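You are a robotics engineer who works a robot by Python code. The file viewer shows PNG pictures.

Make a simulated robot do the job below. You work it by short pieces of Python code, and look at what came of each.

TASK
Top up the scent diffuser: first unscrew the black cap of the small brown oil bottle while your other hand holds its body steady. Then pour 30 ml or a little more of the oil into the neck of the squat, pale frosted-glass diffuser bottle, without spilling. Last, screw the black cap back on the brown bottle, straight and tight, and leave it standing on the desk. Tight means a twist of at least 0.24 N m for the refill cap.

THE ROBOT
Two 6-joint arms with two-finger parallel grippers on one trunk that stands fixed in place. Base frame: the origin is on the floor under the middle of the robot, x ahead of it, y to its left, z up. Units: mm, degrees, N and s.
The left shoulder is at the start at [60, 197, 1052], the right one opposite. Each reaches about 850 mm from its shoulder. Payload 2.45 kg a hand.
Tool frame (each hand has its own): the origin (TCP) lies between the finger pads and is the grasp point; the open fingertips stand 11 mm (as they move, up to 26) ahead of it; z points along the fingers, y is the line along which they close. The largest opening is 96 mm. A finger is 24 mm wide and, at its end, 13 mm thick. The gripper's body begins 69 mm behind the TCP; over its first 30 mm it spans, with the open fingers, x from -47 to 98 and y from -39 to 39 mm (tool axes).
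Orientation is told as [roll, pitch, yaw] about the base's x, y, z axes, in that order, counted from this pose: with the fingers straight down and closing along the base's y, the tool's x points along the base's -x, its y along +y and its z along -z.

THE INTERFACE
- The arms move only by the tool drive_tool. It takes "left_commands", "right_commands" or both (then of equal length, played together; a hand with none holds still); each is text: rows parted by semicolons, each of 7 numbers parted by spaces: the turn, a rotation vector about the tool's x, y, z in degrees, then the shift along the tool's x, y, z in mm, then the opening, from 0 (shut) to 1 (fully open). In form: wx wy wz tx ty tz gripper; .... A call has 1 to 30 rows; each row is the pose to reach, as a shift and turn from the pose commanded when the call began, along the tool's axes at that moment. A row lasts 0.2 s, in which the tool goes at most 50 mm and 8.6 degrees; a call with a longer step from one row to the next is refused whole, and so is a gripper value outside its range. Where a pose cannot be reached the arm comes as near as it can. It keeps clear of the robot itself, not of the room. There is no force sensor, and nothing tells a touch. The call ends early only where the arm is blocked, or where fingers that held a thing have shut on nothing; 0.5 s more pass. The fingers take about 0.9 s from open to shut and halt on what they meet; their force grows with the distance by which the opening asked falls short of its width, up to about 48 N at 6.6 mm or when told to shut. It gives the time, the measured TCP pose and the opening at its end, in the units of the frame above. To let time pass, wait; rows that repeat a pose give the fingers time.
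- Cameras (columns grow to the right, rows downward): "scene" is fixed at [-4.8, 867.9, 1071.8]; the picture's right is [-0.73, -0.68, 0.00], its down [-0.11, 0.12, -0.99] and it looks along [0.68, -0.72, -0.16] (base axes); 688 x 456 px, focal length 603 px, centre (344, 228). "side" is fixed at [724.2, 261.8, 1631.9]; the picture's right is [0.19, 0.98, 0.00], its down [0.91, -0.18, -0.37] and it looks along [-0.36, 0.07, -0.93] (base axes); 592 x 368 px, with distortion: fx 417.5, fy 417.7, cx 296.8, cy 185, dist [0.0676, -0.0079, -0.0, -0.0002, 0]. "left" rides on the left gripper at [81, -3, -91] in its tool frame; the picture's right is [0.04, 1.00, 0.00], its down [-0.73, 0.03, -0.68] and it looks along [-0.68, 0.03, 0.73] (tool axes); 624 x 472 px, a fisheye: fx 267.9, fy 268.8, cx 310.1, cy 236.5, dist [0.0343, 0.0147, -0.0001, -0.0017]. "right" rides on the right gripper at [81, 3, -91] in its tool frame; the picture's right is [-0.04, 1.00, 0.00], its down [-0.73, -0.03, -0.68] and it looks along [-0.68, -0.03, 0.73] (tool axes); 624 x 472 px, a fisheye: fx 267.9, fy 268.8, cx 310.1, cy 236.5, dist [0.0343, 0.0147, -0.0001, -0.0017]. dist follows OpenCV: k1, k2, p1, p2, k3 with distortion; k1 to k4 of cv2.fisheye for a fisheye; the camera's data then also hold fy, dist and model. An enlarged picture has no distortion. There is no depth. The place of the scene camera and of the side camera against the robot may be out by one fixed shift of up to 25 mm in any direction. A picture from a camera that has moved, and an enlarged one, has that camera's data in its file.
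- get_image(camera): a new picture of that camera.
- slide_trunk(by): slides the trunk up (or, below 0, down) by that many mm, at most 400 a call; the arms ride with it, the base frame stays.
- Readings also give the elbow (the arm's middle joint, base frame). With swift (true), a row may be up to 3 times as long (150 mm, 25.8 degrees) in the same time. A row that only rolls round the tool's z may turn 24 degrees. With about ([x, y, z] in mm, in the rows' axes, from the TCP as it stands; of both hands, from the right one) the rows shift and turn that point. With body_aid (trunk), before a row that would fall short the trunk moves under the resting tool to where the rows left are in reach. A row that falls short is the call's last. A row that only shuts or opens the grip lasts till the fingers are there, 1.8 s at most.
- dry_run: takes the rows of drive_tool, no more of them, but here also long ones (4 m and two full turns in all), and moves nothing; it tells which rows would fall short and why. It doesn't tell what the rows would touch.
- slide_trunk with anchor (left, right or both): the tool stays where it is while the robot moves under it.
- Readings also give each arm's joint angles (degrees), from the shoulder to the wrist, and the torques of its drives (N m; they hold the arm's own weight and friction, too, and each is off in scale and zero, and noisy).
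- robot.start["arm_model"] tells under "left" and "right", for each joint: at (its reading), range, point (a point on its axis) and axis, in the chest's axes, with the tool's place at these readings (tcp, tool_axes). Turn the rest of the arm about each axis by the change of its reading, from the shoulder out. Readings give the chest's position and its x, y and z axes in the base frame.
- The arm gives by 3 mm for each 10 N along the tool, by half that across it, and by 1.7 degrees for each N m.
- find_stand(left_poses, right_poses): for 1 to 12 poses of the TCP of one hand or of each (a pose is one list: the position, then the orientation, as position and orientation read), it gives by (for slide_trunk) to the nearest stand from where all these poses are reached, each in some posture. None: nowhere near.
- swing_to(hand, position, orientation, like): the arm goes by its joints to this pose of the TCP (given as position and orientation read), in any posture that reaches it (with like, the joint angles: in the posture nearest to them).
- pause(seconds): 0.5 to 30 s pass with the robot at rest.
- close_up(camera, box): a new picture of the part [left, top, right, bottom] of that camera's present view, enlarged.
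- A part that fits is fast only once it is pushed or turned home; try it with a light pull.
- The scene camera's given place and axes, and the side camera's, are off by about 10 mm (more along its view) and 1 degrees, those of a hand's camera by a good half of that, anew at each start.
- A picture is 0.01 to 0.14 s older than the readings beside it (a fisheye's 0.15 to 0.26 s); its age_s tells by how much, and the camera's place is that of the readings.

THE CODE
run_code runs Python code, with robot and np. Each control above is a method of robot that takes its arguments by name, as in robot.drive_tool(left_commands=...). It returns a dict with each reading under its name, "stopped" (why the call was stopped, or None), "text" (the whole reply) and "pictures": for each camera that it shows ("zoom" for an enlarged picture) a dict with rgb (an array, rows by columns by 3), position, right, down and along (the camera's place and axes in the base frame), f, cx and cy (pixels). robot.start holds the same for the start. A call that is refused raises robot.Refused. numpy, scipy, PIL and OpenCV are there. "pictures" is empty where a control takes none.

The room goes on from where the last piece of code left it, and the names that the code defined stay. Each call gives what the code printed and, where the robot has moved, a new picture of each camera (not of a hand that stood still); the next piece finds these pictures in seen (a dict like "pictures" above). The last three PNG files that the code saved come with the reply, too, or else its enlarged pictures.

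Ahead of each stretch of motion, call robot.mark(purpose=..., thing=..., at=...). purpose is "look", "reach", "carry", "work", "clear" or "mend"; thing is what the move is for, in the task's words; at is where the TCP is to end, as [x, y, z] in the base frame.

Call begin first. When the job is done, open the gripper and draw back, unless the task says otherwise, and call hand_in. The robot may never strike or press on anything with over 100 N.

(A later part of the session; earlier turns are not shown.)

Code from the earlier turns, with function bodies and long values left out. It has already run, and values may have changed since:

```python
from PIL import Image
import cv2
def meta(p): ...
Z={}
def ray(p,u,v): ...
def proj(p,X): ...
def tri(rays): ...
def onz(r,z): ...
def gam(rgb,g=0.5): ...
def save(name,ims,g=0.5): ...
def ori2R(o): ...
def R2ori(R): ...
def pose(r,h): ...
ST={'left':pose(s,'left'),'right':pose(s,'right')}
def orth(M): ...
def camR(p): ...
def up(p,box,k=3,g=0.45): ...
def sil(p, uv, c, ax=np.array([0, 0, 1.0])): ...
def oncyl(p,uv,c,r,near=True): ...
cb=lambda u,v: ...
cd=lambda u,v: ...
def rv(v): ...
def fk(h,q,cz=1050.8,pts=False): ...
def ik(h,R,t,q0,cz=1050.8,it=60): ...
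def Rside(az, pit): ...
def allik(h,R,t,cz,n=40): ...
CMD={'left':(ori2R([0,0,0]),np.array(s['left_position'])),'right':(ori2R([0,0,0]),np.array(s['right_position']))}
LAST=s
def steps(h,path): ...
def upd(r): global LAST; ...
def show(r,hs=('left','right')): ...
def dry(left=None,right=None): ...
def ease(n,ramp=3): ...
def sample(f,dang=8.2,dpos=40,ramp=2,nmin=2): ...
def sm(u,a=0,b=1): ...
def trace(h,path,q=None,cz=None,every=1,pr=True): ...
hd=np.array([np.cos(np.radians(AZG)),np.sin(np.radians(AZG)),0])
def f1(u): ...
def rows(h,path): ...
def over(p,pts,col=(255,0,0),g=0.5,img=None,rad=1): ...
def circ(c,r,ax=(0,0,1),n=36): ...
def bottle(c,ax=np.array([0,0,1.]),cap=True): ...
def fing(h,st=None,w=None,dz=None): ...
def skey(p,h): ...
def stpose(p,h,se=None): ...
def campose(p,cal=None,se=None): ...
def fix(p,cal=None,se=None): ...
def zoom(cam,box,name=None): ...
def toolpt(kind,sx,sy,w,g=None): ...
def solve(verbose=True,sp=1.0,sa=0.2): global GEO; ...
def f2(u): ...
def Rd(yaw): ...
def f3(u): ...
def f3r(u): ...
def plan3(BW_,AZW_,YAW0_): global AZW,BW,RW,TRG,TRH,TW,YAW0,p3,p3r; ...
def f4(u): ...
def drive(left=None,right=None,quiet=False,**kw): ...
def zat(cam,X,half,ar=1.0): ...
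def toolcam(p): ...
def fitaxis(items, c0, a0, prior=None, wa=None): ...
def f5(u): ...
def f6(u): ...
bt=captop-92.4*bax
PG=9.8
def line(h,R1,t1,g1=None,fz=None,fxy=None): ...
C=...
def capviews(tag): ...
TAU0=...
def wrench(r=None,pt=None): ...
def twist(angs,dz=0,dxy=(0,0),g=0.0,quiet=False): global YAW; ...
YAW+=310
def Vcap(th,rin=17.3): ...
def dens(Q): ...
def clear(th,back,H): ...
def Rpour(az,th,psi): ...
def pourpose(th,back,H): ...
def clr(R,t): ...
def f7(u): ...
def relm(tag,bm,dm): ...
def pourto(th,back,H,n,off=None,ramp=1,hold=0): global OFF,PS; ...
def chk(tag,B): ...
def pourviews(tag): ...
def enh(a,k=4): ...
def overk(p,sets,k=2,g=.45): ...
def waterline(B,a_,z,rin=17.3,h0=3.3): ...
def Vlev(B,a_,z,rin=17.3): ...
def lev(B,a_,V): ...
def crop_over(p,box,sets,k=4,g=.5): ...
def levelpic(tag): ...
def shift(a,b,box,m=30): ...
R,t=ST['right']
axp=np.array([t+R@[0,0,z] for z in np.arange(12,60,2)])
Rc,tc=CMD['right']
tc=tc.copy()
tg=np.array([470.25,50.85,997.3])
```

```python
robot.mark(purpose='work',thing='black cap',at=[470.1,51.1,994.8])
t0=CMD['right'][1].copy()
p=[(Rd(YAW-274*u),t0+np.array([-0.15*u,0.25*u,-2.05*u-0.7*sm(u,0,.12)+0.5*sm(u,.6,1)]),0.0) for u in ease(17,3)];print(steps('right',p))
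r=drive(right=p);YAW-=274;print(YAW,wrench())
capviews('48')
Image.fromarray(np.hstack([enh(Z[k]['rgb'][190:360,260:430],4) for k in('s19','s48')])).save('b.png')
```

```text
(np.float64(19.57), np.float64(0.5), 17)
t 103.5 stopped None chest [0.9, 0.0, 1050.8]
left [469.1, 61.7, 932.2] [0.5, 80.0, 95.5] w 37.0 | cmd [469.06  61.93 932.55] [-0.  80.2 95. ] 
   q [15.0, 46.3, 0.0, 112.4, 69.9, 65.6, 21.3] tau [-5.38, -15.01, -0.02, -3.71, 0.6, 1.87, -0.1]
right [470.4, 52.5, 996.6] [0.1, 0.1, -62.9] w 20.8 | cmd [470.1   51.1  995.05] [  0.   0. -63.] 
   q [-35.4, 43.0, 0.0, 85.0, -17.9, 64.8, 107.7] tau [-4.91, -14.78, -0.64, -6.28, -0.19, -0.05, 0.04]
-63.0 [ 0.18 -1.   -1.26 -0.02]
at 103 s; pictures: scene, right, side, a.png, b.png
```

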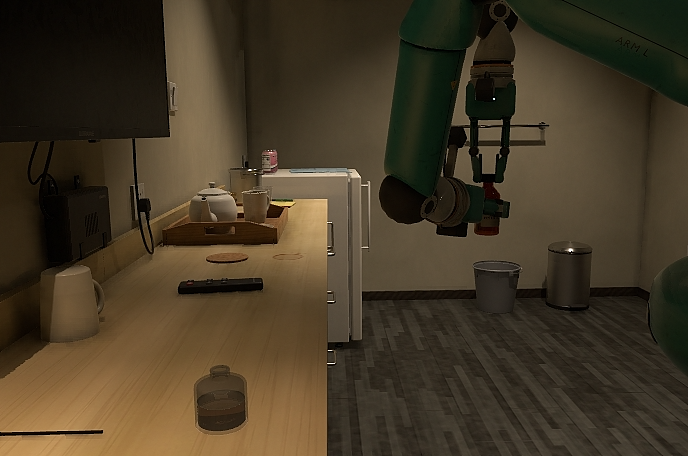

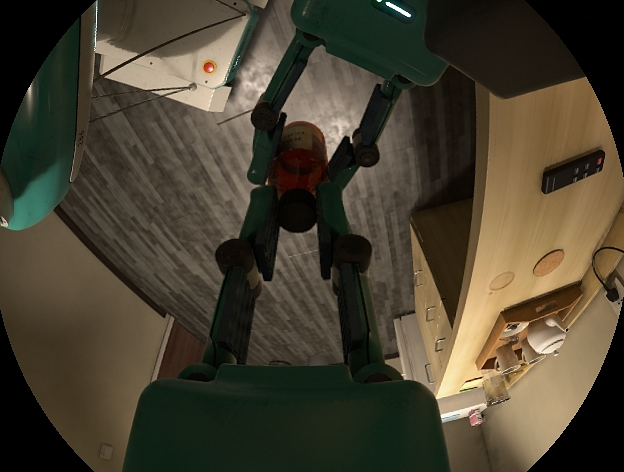

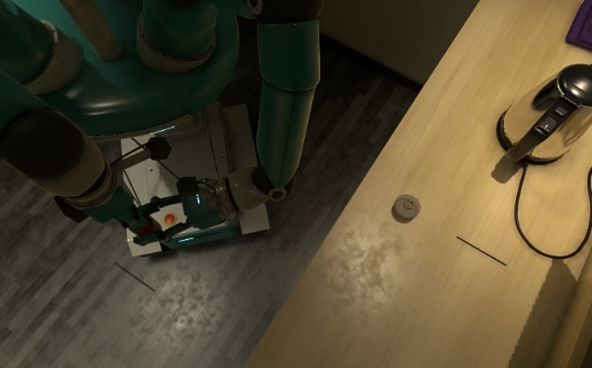

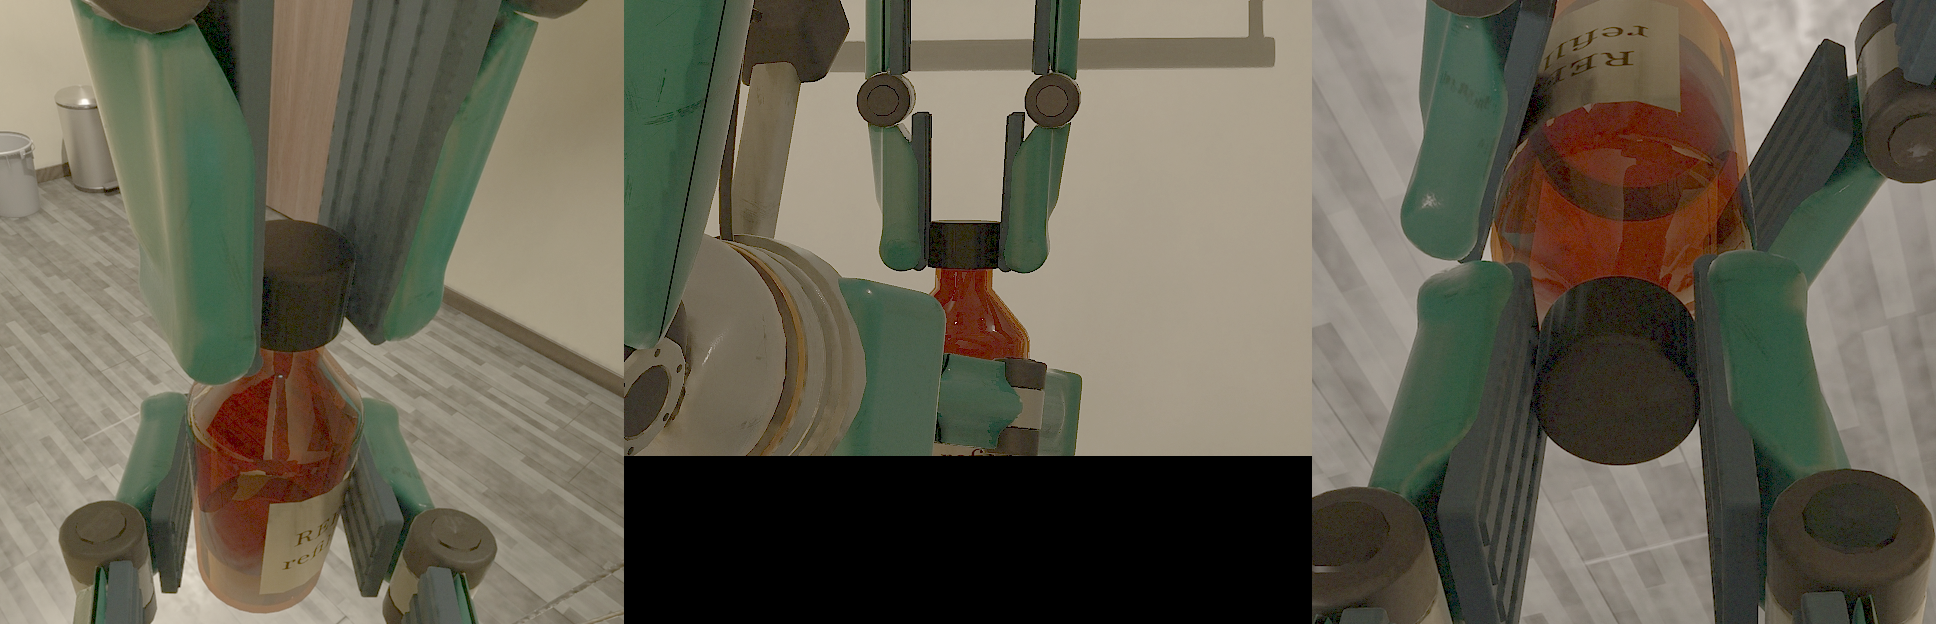

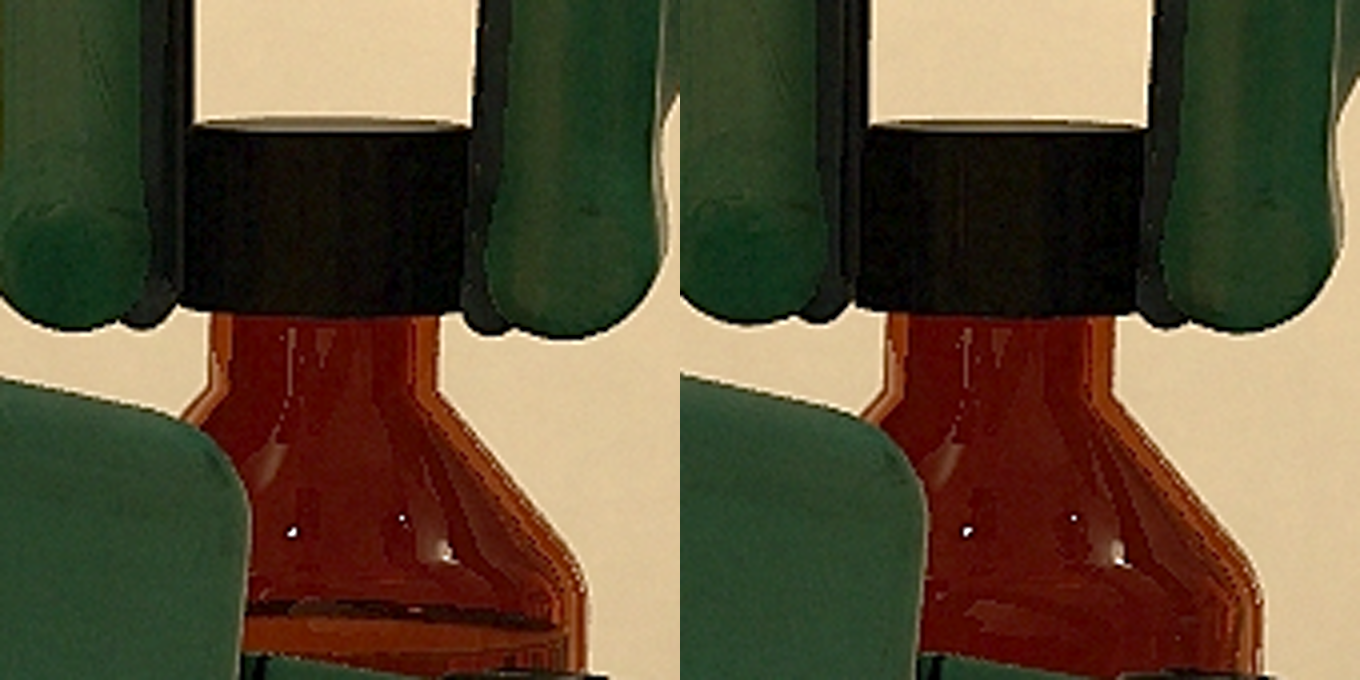

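```python
Rc,tc=CMD['right'];tc=tc.copy()
robot.mark(purpose='work',thing='black cap',at=(tc-[0,0,0.7]).round(1).tolist())
p=[(Rc,tc,0.36)]+[(Rd(YAW+120*u),tc,0.36) for u in ease(7,1)]
p+=[(p[-1][0],tc,0.0)];YAW+=120
p+=[(Rd(YAW-60*u),tc-[0,0,0.45*u],0.0) for u in ease(6,2)];print(steps('right',p))
r=drive(right=p);YAW-=60;print(YAW,wrench())
capviews('49')
```

```text
(np.float64(20.0), np.float64(0.1), 15)
t 108.2 stopped None chest [1.0, -0.1, 1050.8]
left [469.6, 62.1, 932.2] [0.1, 80.2, 95.3] w 37.0 | cmd [469.06  61.93 932.55] [-0.  80.2 95. ] 
   q [15.1, 46.4, 0.0, 112.3, 70.0, 65.8, 21.2] tau [-6.15, -14.79, -0.03, -2.5, 0.05, 2.04, 0.05]
right [469.0, 51.7, 994.0] [0.2, 0.4, -3.5] w 20.5 | cmd [470.1  51.1 994.6] [ 0.  0. -3.] 
   q [-35.2, 43.3, 0.0, 84.7, -17.5, 65.0, 47.9] tau [-5.39, -13.76, -0.69, -7.98, -0.6, -0.64, 0.1]
-3.0 [ 3.04 -0.59 -1.03 -0.11]
at 108 s; pictures: scene, right, side, a.png
```

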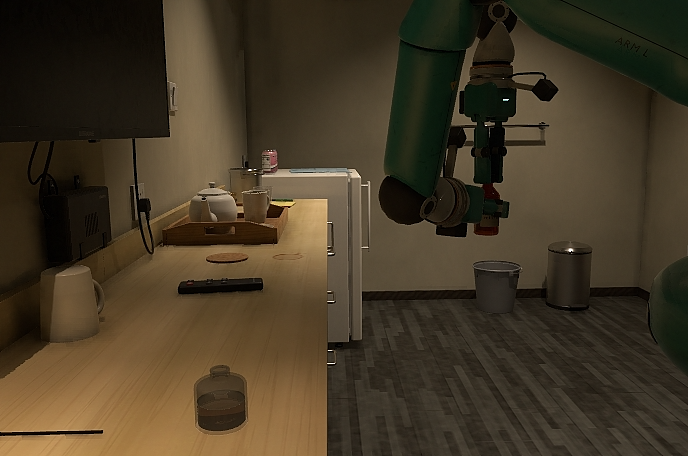

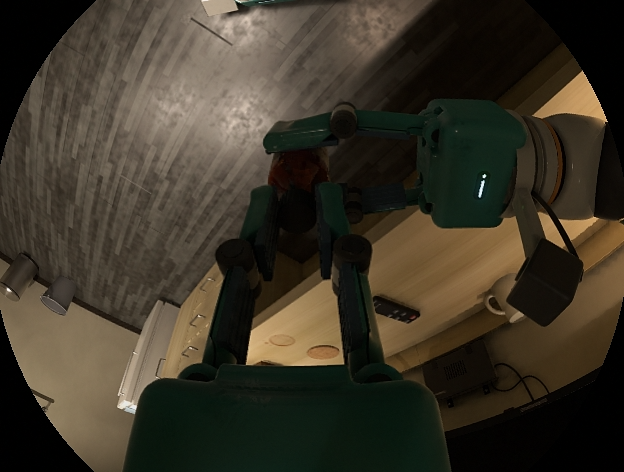

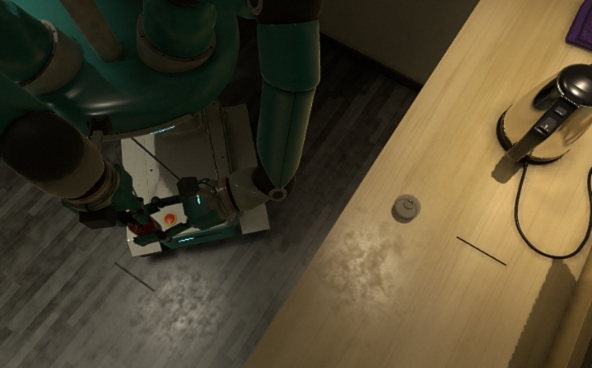

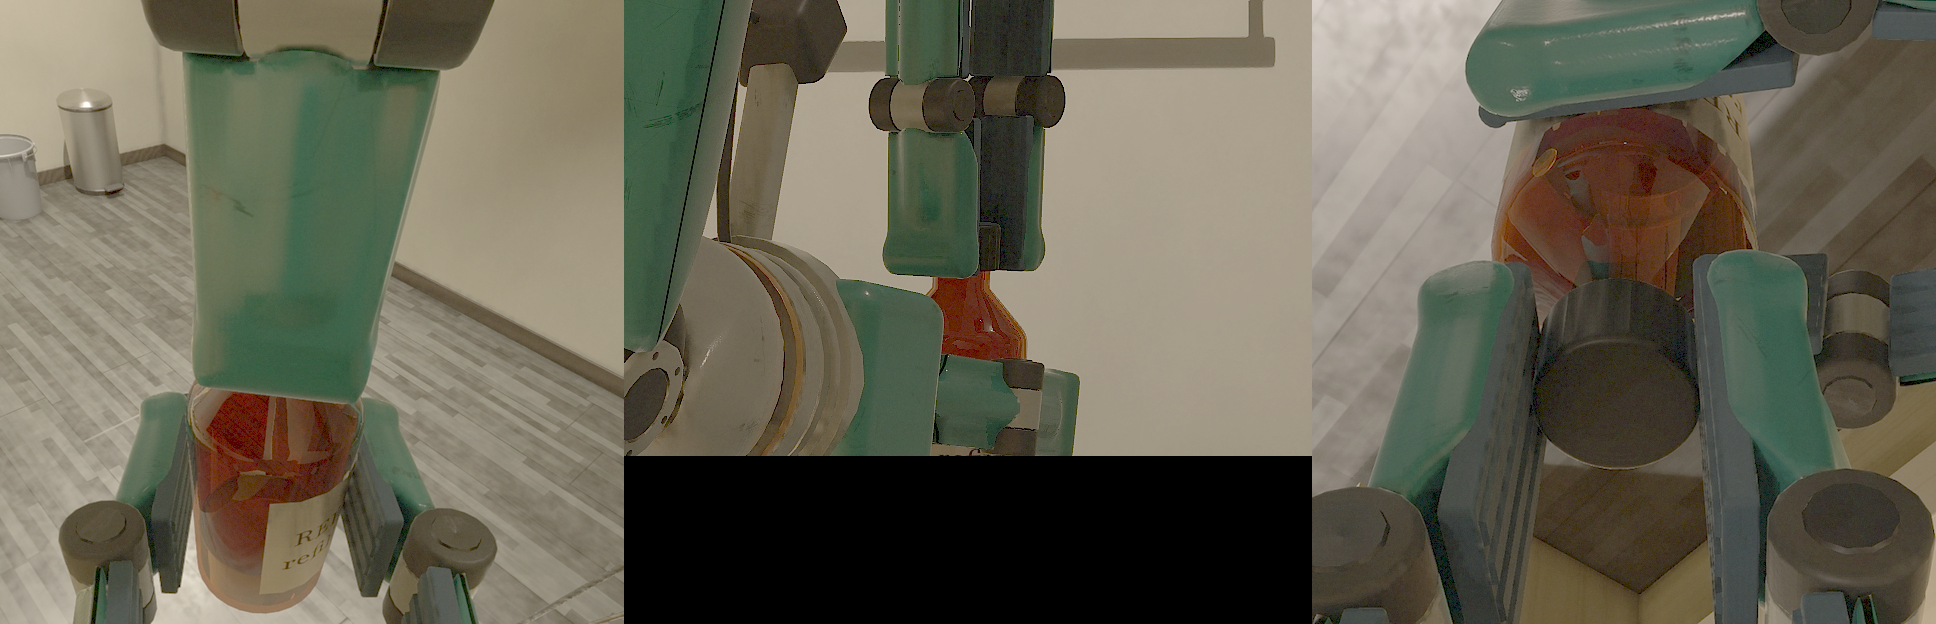

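```python
for i in range(8):
    tau=LAST['right_joint torques'][6]
    st=7 if tau<0.2 else 4
    r=twist([-st],dz=-0.0075*st,dxy=(-0.4 if i<2 else 0,0),quiet=True)
    print('  ',r['right_orientation'],r['right_joint angles'][6],r['right_gripper_width'],r['left_gripper_width'])
    if r['stopped'] or r['right_joint torques'][6]>=0.36: break
capviews('50')
```

```text
YAW -10.0 wrench [ 0.51  0.04  0.8  -0.15] tau7 0.15
   [0.4, 0.2, -10.0] 54.8 20.5 37.0
YAW -17.0 wrench [ 0.23 -0.94  0.67 -0.25] tau7 0.25
   [0.3, 0.2, -16.3] 61.1 20.5 37.0
YAW -21.0 wrench [-0.5  -1.13  0.44 -0.27] tau7 0.25
   [0.3, 0.1, -20.4] 65.2 20.5 37.0
YAW -25.0 wrench [-1.02 -0.76  0.09 -0.4 ] tau7 0.39
   [0.2, 0.2, -24.4] 69.1 20.5 37.0
at 111 s; pictures: scene, right, side, a.png
```

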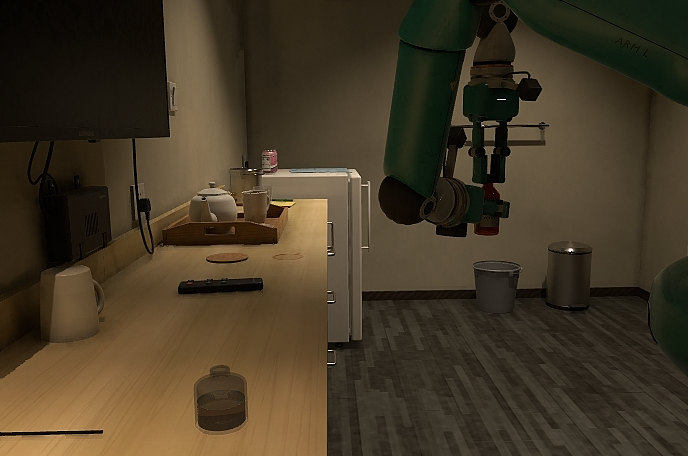

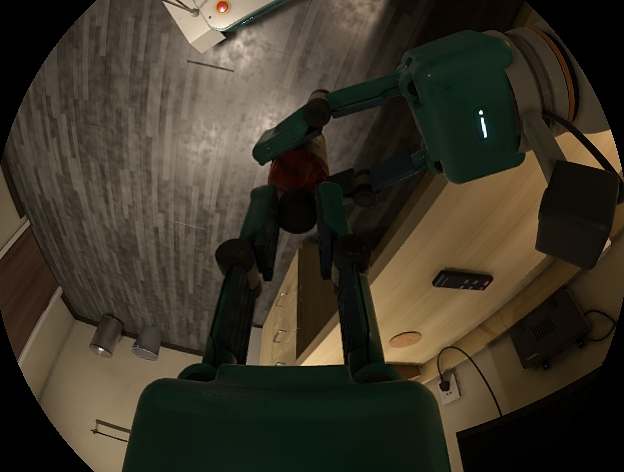

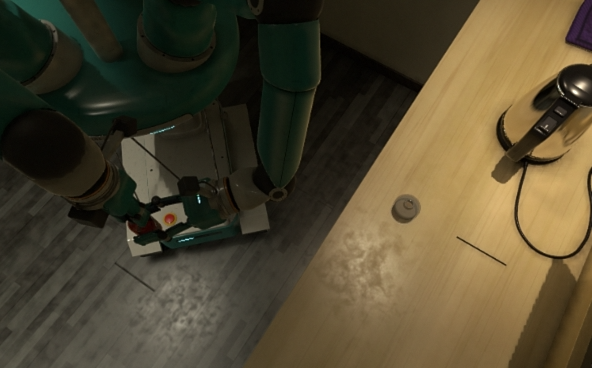

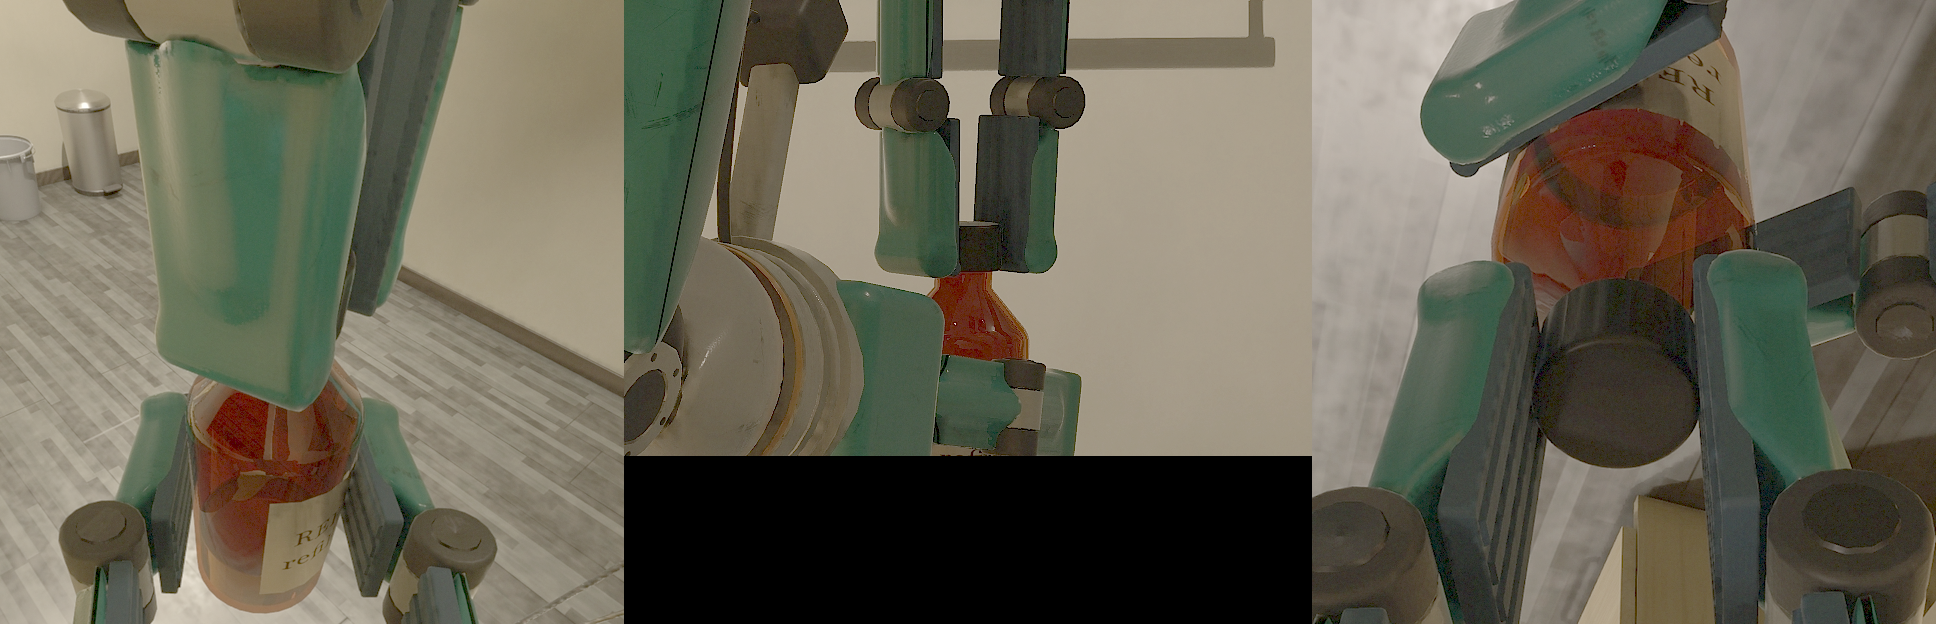

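```python
r=twist([-2.5,-5],dz=-0.04)
upd(robot.pause(seconds=0.5));print(LAST['right_joint torques'],LAST['right_orientation'],wrench())
capviews('51')
```

```text
t 111.2 stopped None chest [0.9, 0.1, 1050.8]
left [469.1, 62.4, 931.4] [-1.2, 80.2, 93.5] w 37.0 | cmd [469.06  61.93 932.55] [-0.  80.2 95. ] 
   q [15.1, 46.4, 0.0, 112.3, 69.7, 65.9, 21.0] tau [-4.99, -15.37, 0.03, -4.03, 1.25, 1.25, 0.33]
right [468.5, 51.0, 994.0] [0.4, 0.1, -29.2] w 20.5 | cmd [469.3   51.1  994.39] [  0.   0. -30.] 
   q [-35.4, 42.9, 0.0, 85.4, -17.8, 64.4, 73.9] tau [-4.72, -14.71, -0.87, -5.84, -0.02, 0.14, 0.44]
YAW -30.0 wrench [-1.18 -1.6   0.13 -0.46] tau7 0.44
[-4.72, -14.17, -0.55, -6.25, -0.04, 0.3, 0.43] [0.4, 0.0, -29.2] [-1.24 -2.06 -0.08 -0.44]
at 112 s; pictures: scene, right, side, a.png
```

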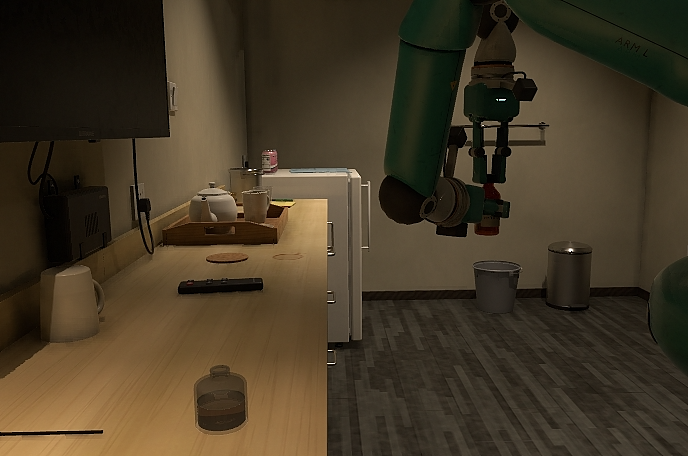

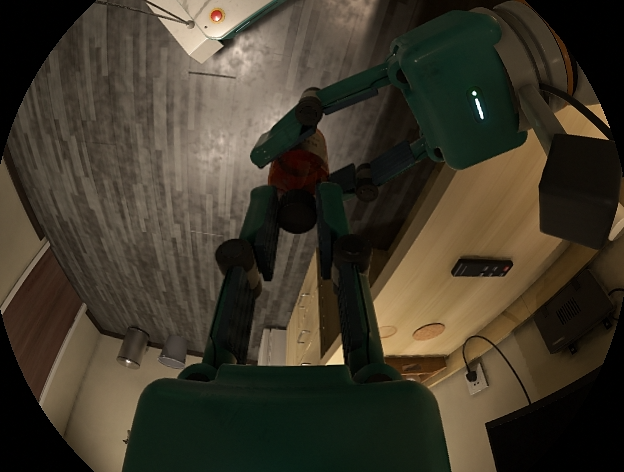

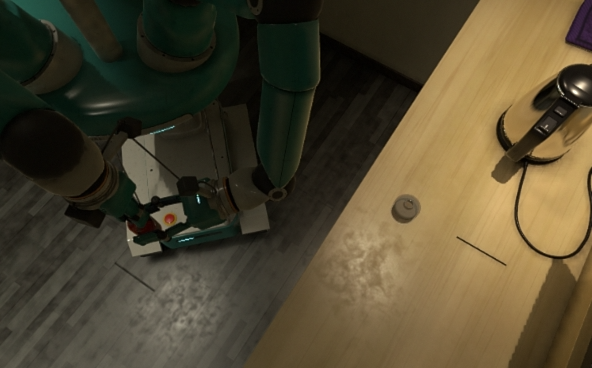

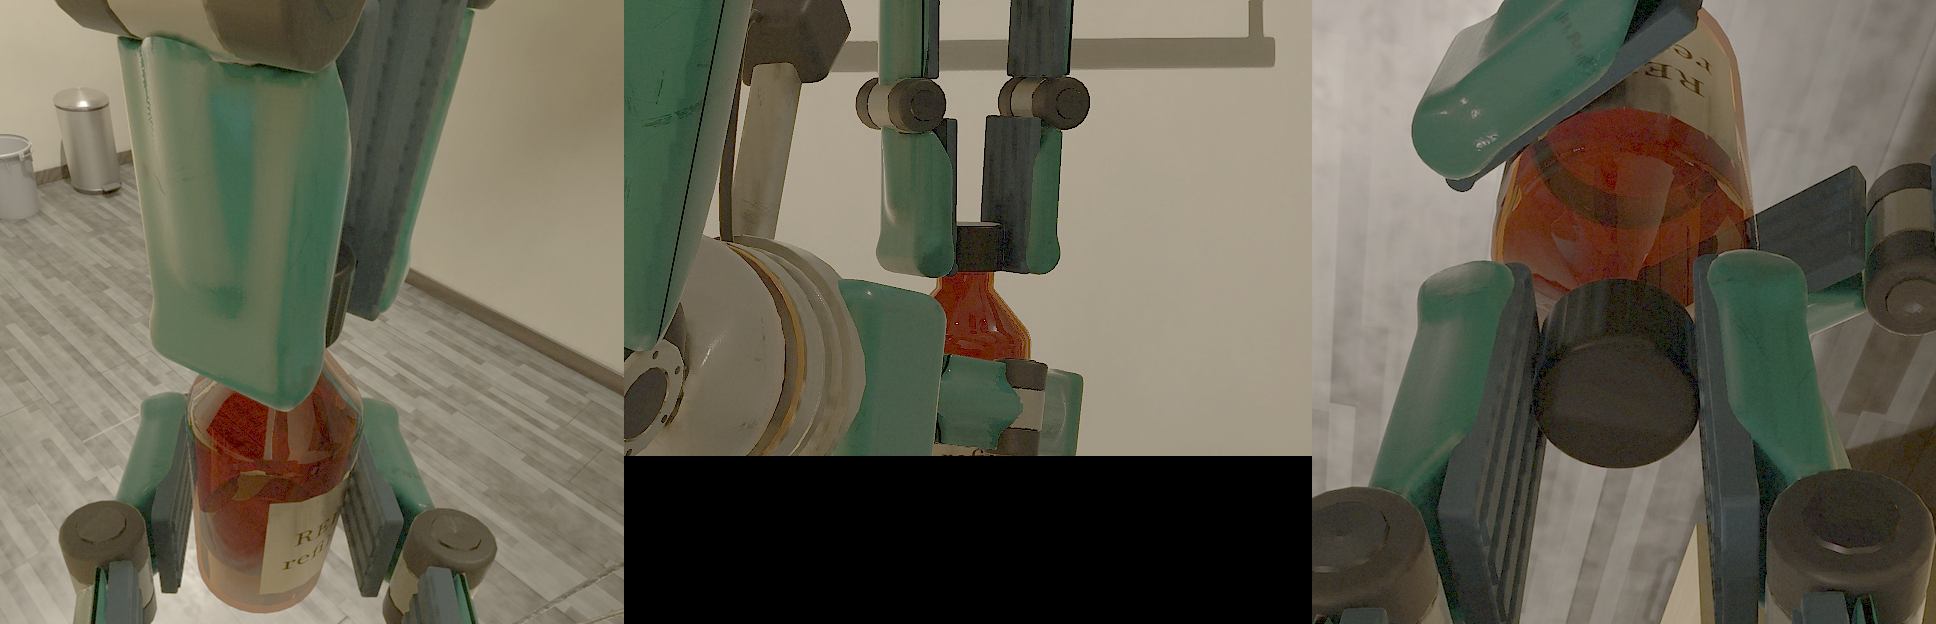

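```python
Rc,tc=CMD['right'];tc=tc.copy()
RE=Rside(2,PG);BE=np.array([690,401.5,749.6]);TE=BE-RE@bt;TW_=CMD['left'][1].copy()
def f9(u):
    t=TW_+(TE-TW_)*sm(u,0,0.85);t[2]=TW_[2]+(TE[2]-TW_[2])*sm(u,0.2,1)
    return Rside(-85+87*sm(u,0,0.8),PG),t,0.0
p9=[f9(u) for u in np.linspace(0,1,27)[1:]];print(steps('left',p9),TE);trace('left',p9,every=3);print([tuple(map(float,clr(R,t))) for R,t,g in p9[10::2]])
d=dry(left=p9);print(d)
robot.mark(purpose='clear',thing='black cap',at=(tc+[0,0,55]).round(1).tolist())
r=drive(right=[(Rc,tc,0.42)]+[(Rc,tc+[0,0,55*u],0.42+0.2*u) for u in ease(4,1)])
capviews('52')
```

```text
(np.float64(6.27), np.float64(28.3), 26) [678.03 401.18 792.15]
0 [470.  64. 933.] [ 15.  46.   0. 112.  70.  66.  21.] e0.0 wr [449. 281. 970.] el [ 318.  334. 1220.]
3 [487.  91. 933.] [ 19.  45.   0. 114.  75.  64.  18.] e0.0 wr [436. 304. 970.] el [ 307.  349. 1223.]
6 [519. 142. 930.] [ 24.  43.   0. 116.  86.  62.  13.] e0.0 wr [416. 335. 967.] el [ 292.  370. 1224.]
9 [559. 207. 914.] [ 29.  44.   0. 116. 102.  61.   6.] e0.0 wr [402. 359. 951.] el [ 286.  388. 1213.]
12 [601. 276. 888.] [ 31.  48.   0. 113. 121.  61.  -2.] e0.0 wr [404. 370. 926.] el [ 294.  397. 1190.]
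15 [639. 338. 858.] [ 31.  54.   0. 105. 138.  61.  -6.] e0.0 wr [424. 375. 896.] el [ 309.  397. 1159.]
18 [667. 383. 829.] [ 31.  60.   0.  96. 148.  60.  -8.] e0.0 wr [448. 382. 867.] el [ 323.  395. 1125.]
21 [678. 401. 806.] [ 33.  65.   0.  89. 148.  59.  -7.] e0.0 wr [460. 394. 843.] el [ 327.  397. 1099.]
24 [678. 401. 793.] [ 33.  67.   0.  88. 147.  59.  -7.] e0.0 wr [460. 394. 831.] el [ 329.  397. 1087.]
25 [678. 401. 792.] [ 33.  67.   0.  88. 147.  59.  -7.] e0.0 wr [460. 394. 830.] el [ 329.  397. 1086.]
[(198.9, 112.9), (166.2, 95.2), (138.8, 75.5), (118.4, 55.3), (106.1, 36.2), (99.9, 19.6), (98.7, 7.1), (98.7, 0.1)]
every row is in reach
t 113.5 stopped None chest [0.8, 0.1, 1050.8]
left [469.1, 62.0, 932.4] [-0.1, 80.1, 94.8] w 37.0 | cmd [469.06  61.93 932.55] [-0.  80.2 95. ] 
   q [15.1, 46.3, 0.0, 112.5, 70.2, 65.7, 20.9] tau [-5.46, -15.05, -0.12, -3.2, 0.52, 1.58, -0.05]
right [469.8, 50.6, 1049.5] [0.2, -0.2, -30.0] w 59.0 | cmd [ 469.3    51.1  1049.39] [  0.   0. -30.] 
   q [-37.1, 40.5, 0.0, 78.7, -16.6, 73.7, 73.5] tau [-5.13, -13.69, -0.49, -7.57, -0.01, -0.06, -0.03]
at 113 s; pictures: scene, right, side, a.png
```

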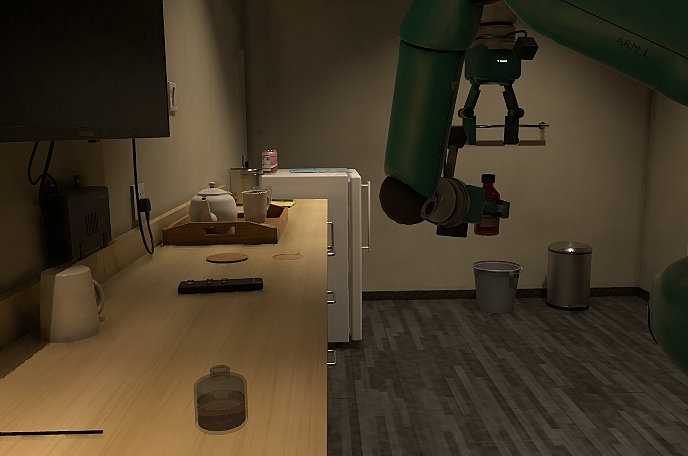

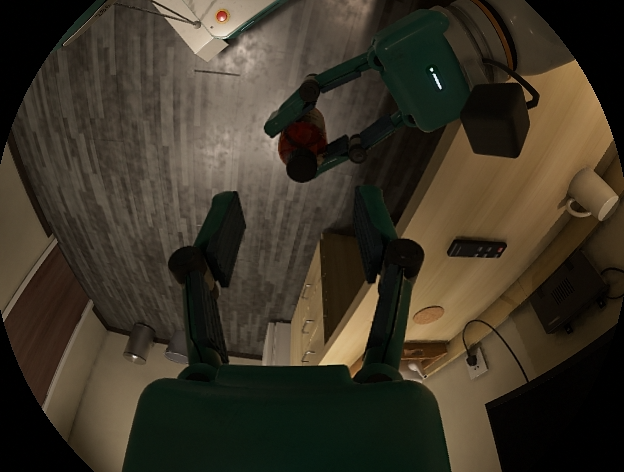

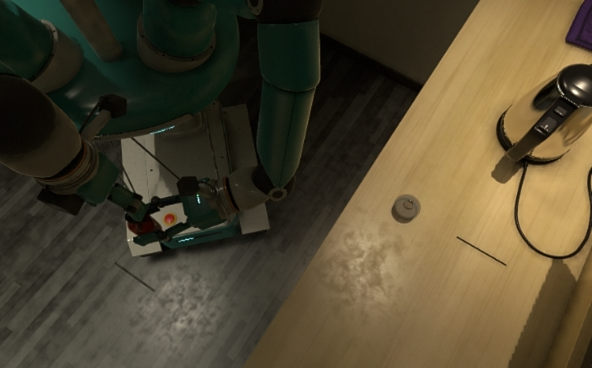

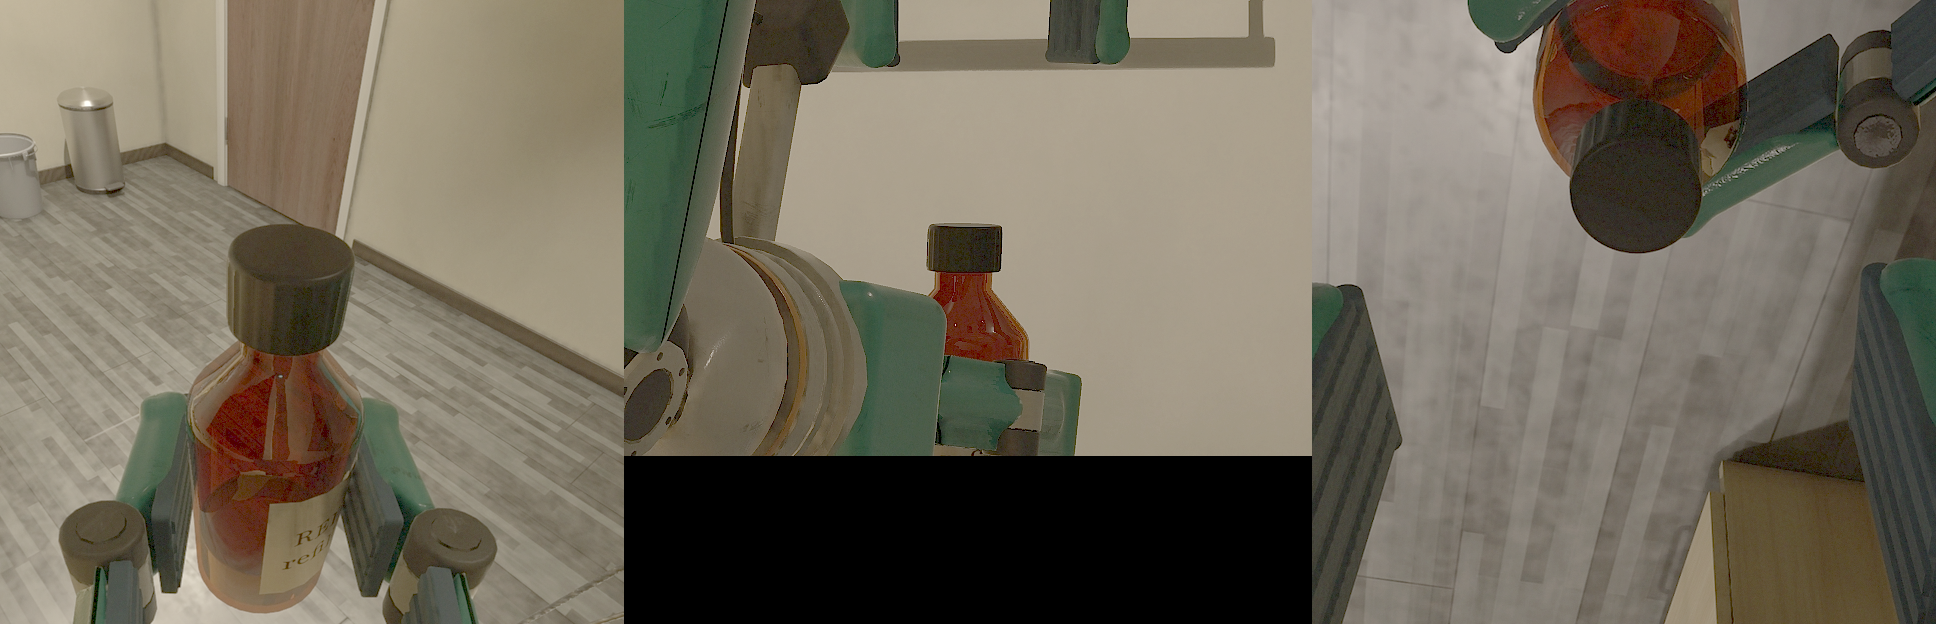

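```python
robot.mark(purpose='carry',thing='small brown oil bottle',at=TE.round(1).tolist())
r=drive(left=p9)
Z['s53']=zoom('scene',[181,276,257,352])
Image.fromarray(np.hstack([up(Z['sb2'],[200,0,480,456],2,0.45),up(Z['s53'],[200,0,688,456],2,0.45)])).save('a.png')
```

```text
t 118.8 stopped None chest [0.8, 0.1, 1050.8]
left [678.0, 402.2, 792.3] [0.2, 80.6, -177.7] w 37.0 | cmd [678.03 401.18 792.15] [   0.    80.2 -178. ] 
   q [33.2, 66.5, 0.0, 87.9, 147.4, 59.7, -6.6] tau [-6.25, -16.81, 0.1, -4.6, -0.07, 1.41, -0.06]
right [467.4, 49.4, 1050.4] [0.1, -0.2, -30.0] w 59.0 | cmd [ 469.3    51.1  1049.39] [  0.   0. -30.] 
   q [-37.1, 40.5, 0.0, 78.8, -16.6, 73.6, 73.6] tau [-5.31, -14.18, -0.76, -7.17, -0.04, -0.18, -0.03]
at 119 s; pictures: scene, left, side, a.png
```

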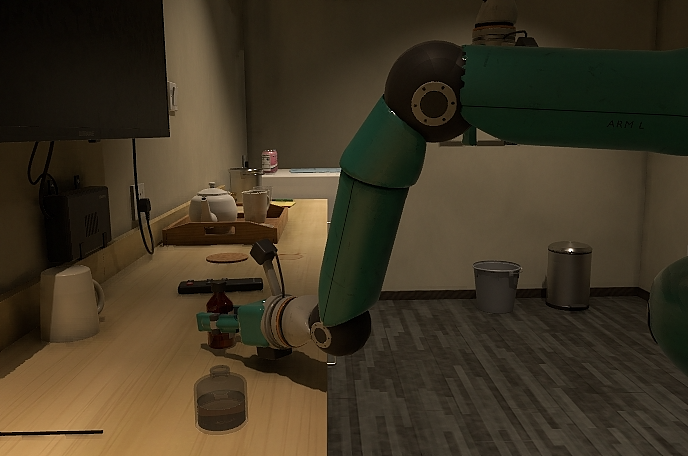

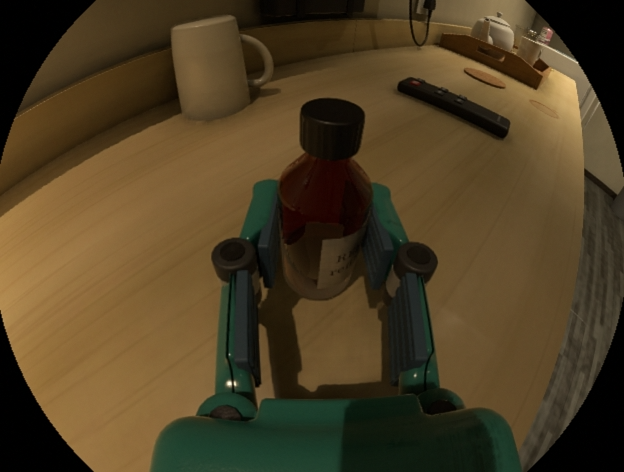

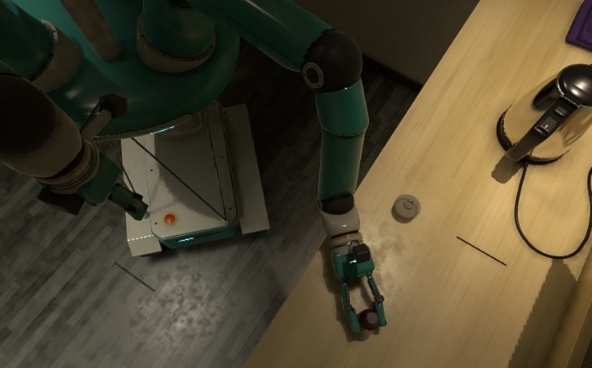

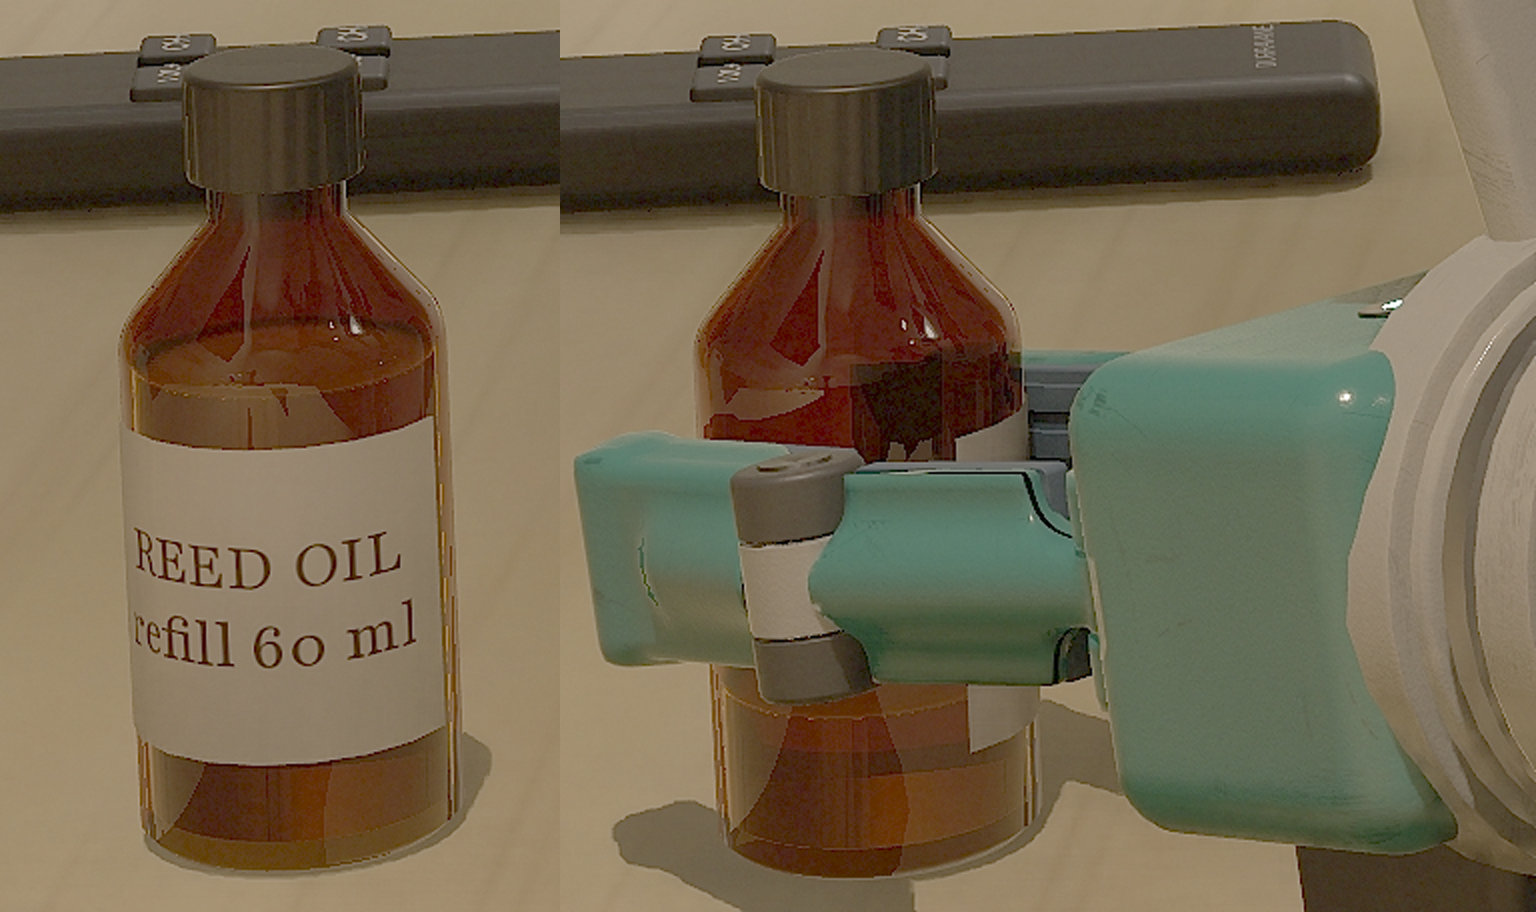

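```python
TO=TE-95*hd+[0,0,75]
def f10(u): return RE,TE-95*hd*(1-(1-u)**1.6)+np.array([0,0,75])*u**2,0.75+0.25*u
robot.mark(purpose='clear',thing='small brown oil bottle',at=TO.round(1).tolist())
r=drive(left=[(RE,TE,0.75)]+sample(f10,dpos=24))
Z['s54']=zoom('scene',[181,276,257,352]);Z['s55']=zoom('scene',[183,362,259,438]);Z['t55']=zoom('side',[320,180,440,360]);Z['t56']=zoom('side',[375,177,437,239])
Image.fromarray(np.hstack([up(Z['s54'],[200,0,480,456],2,0.45),up(Z['s55'],[60,0,630,456],2,0.7)])).save('a.png')
save('b.png',[Z['t55'],Z['t56']],.8)
```

```text
t 121.6 stopped None chest [0.7, 0.1, 1050.8]
left [583.0, 397.4, 865.7] [0.0, 80.0, -177.7] w 94.7 | cmd [583.09 397.87 867.15] [   0.    80.2 -178. ] 
   q [37.1, 48.5, 0.0, 116.8, 146.5, 69.0, -12.1] tau [-4.75, -15.11, -0.21, -3.81, -0.3, 1.46, 0.06]
right [467.2, 49.4, 1050.4] [0.1, -0.2, -30.0] w 59.0 | cmd [ 469.3    51.1  1049.39] [  0.   0. -30.] 
   q [-37.1, 40.5, 0.0, 78.8, -16.6, 73.6, 73.6] tau [-5.34, -14.78, -0.69, -7.23, -0.04, -0.22, 0.0]
at 122 s; pictures: scene, left, side, a.png, b.png
```

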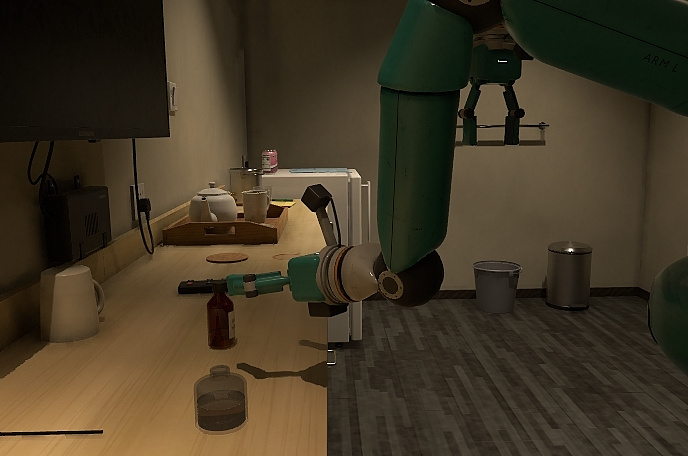

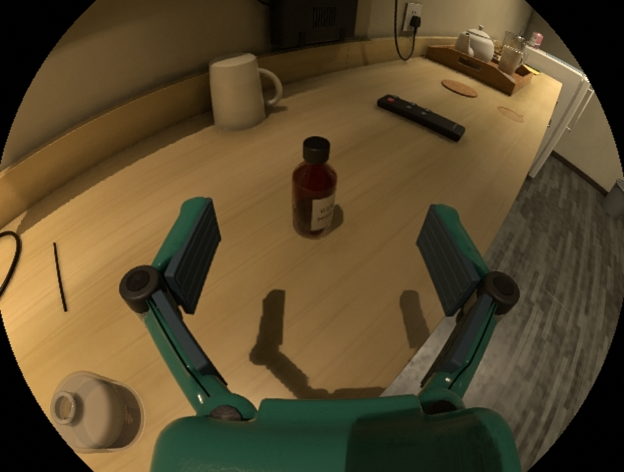

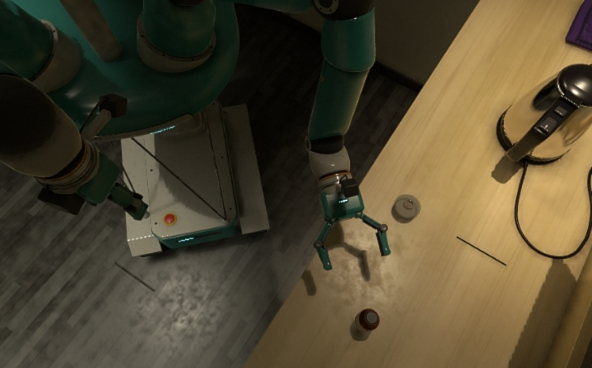

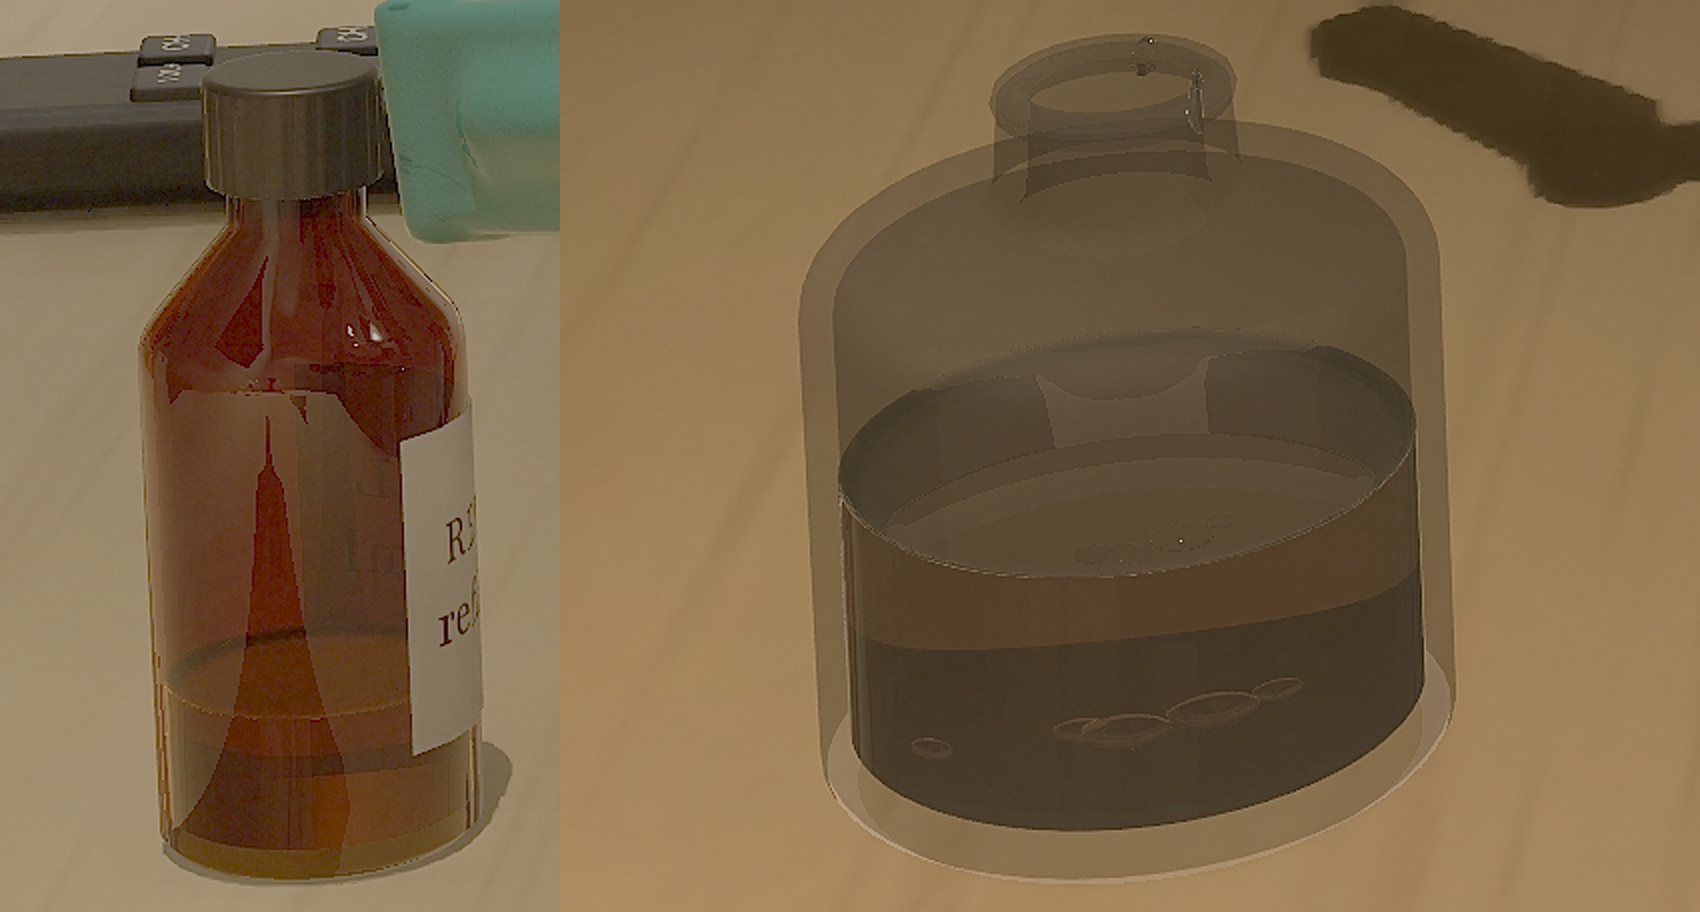

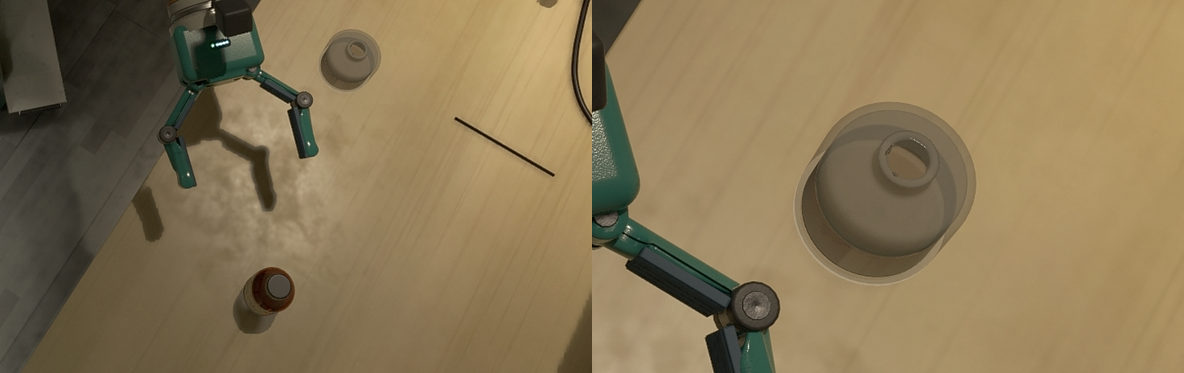

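Request:
hand_in()

```text
Handed in.
```

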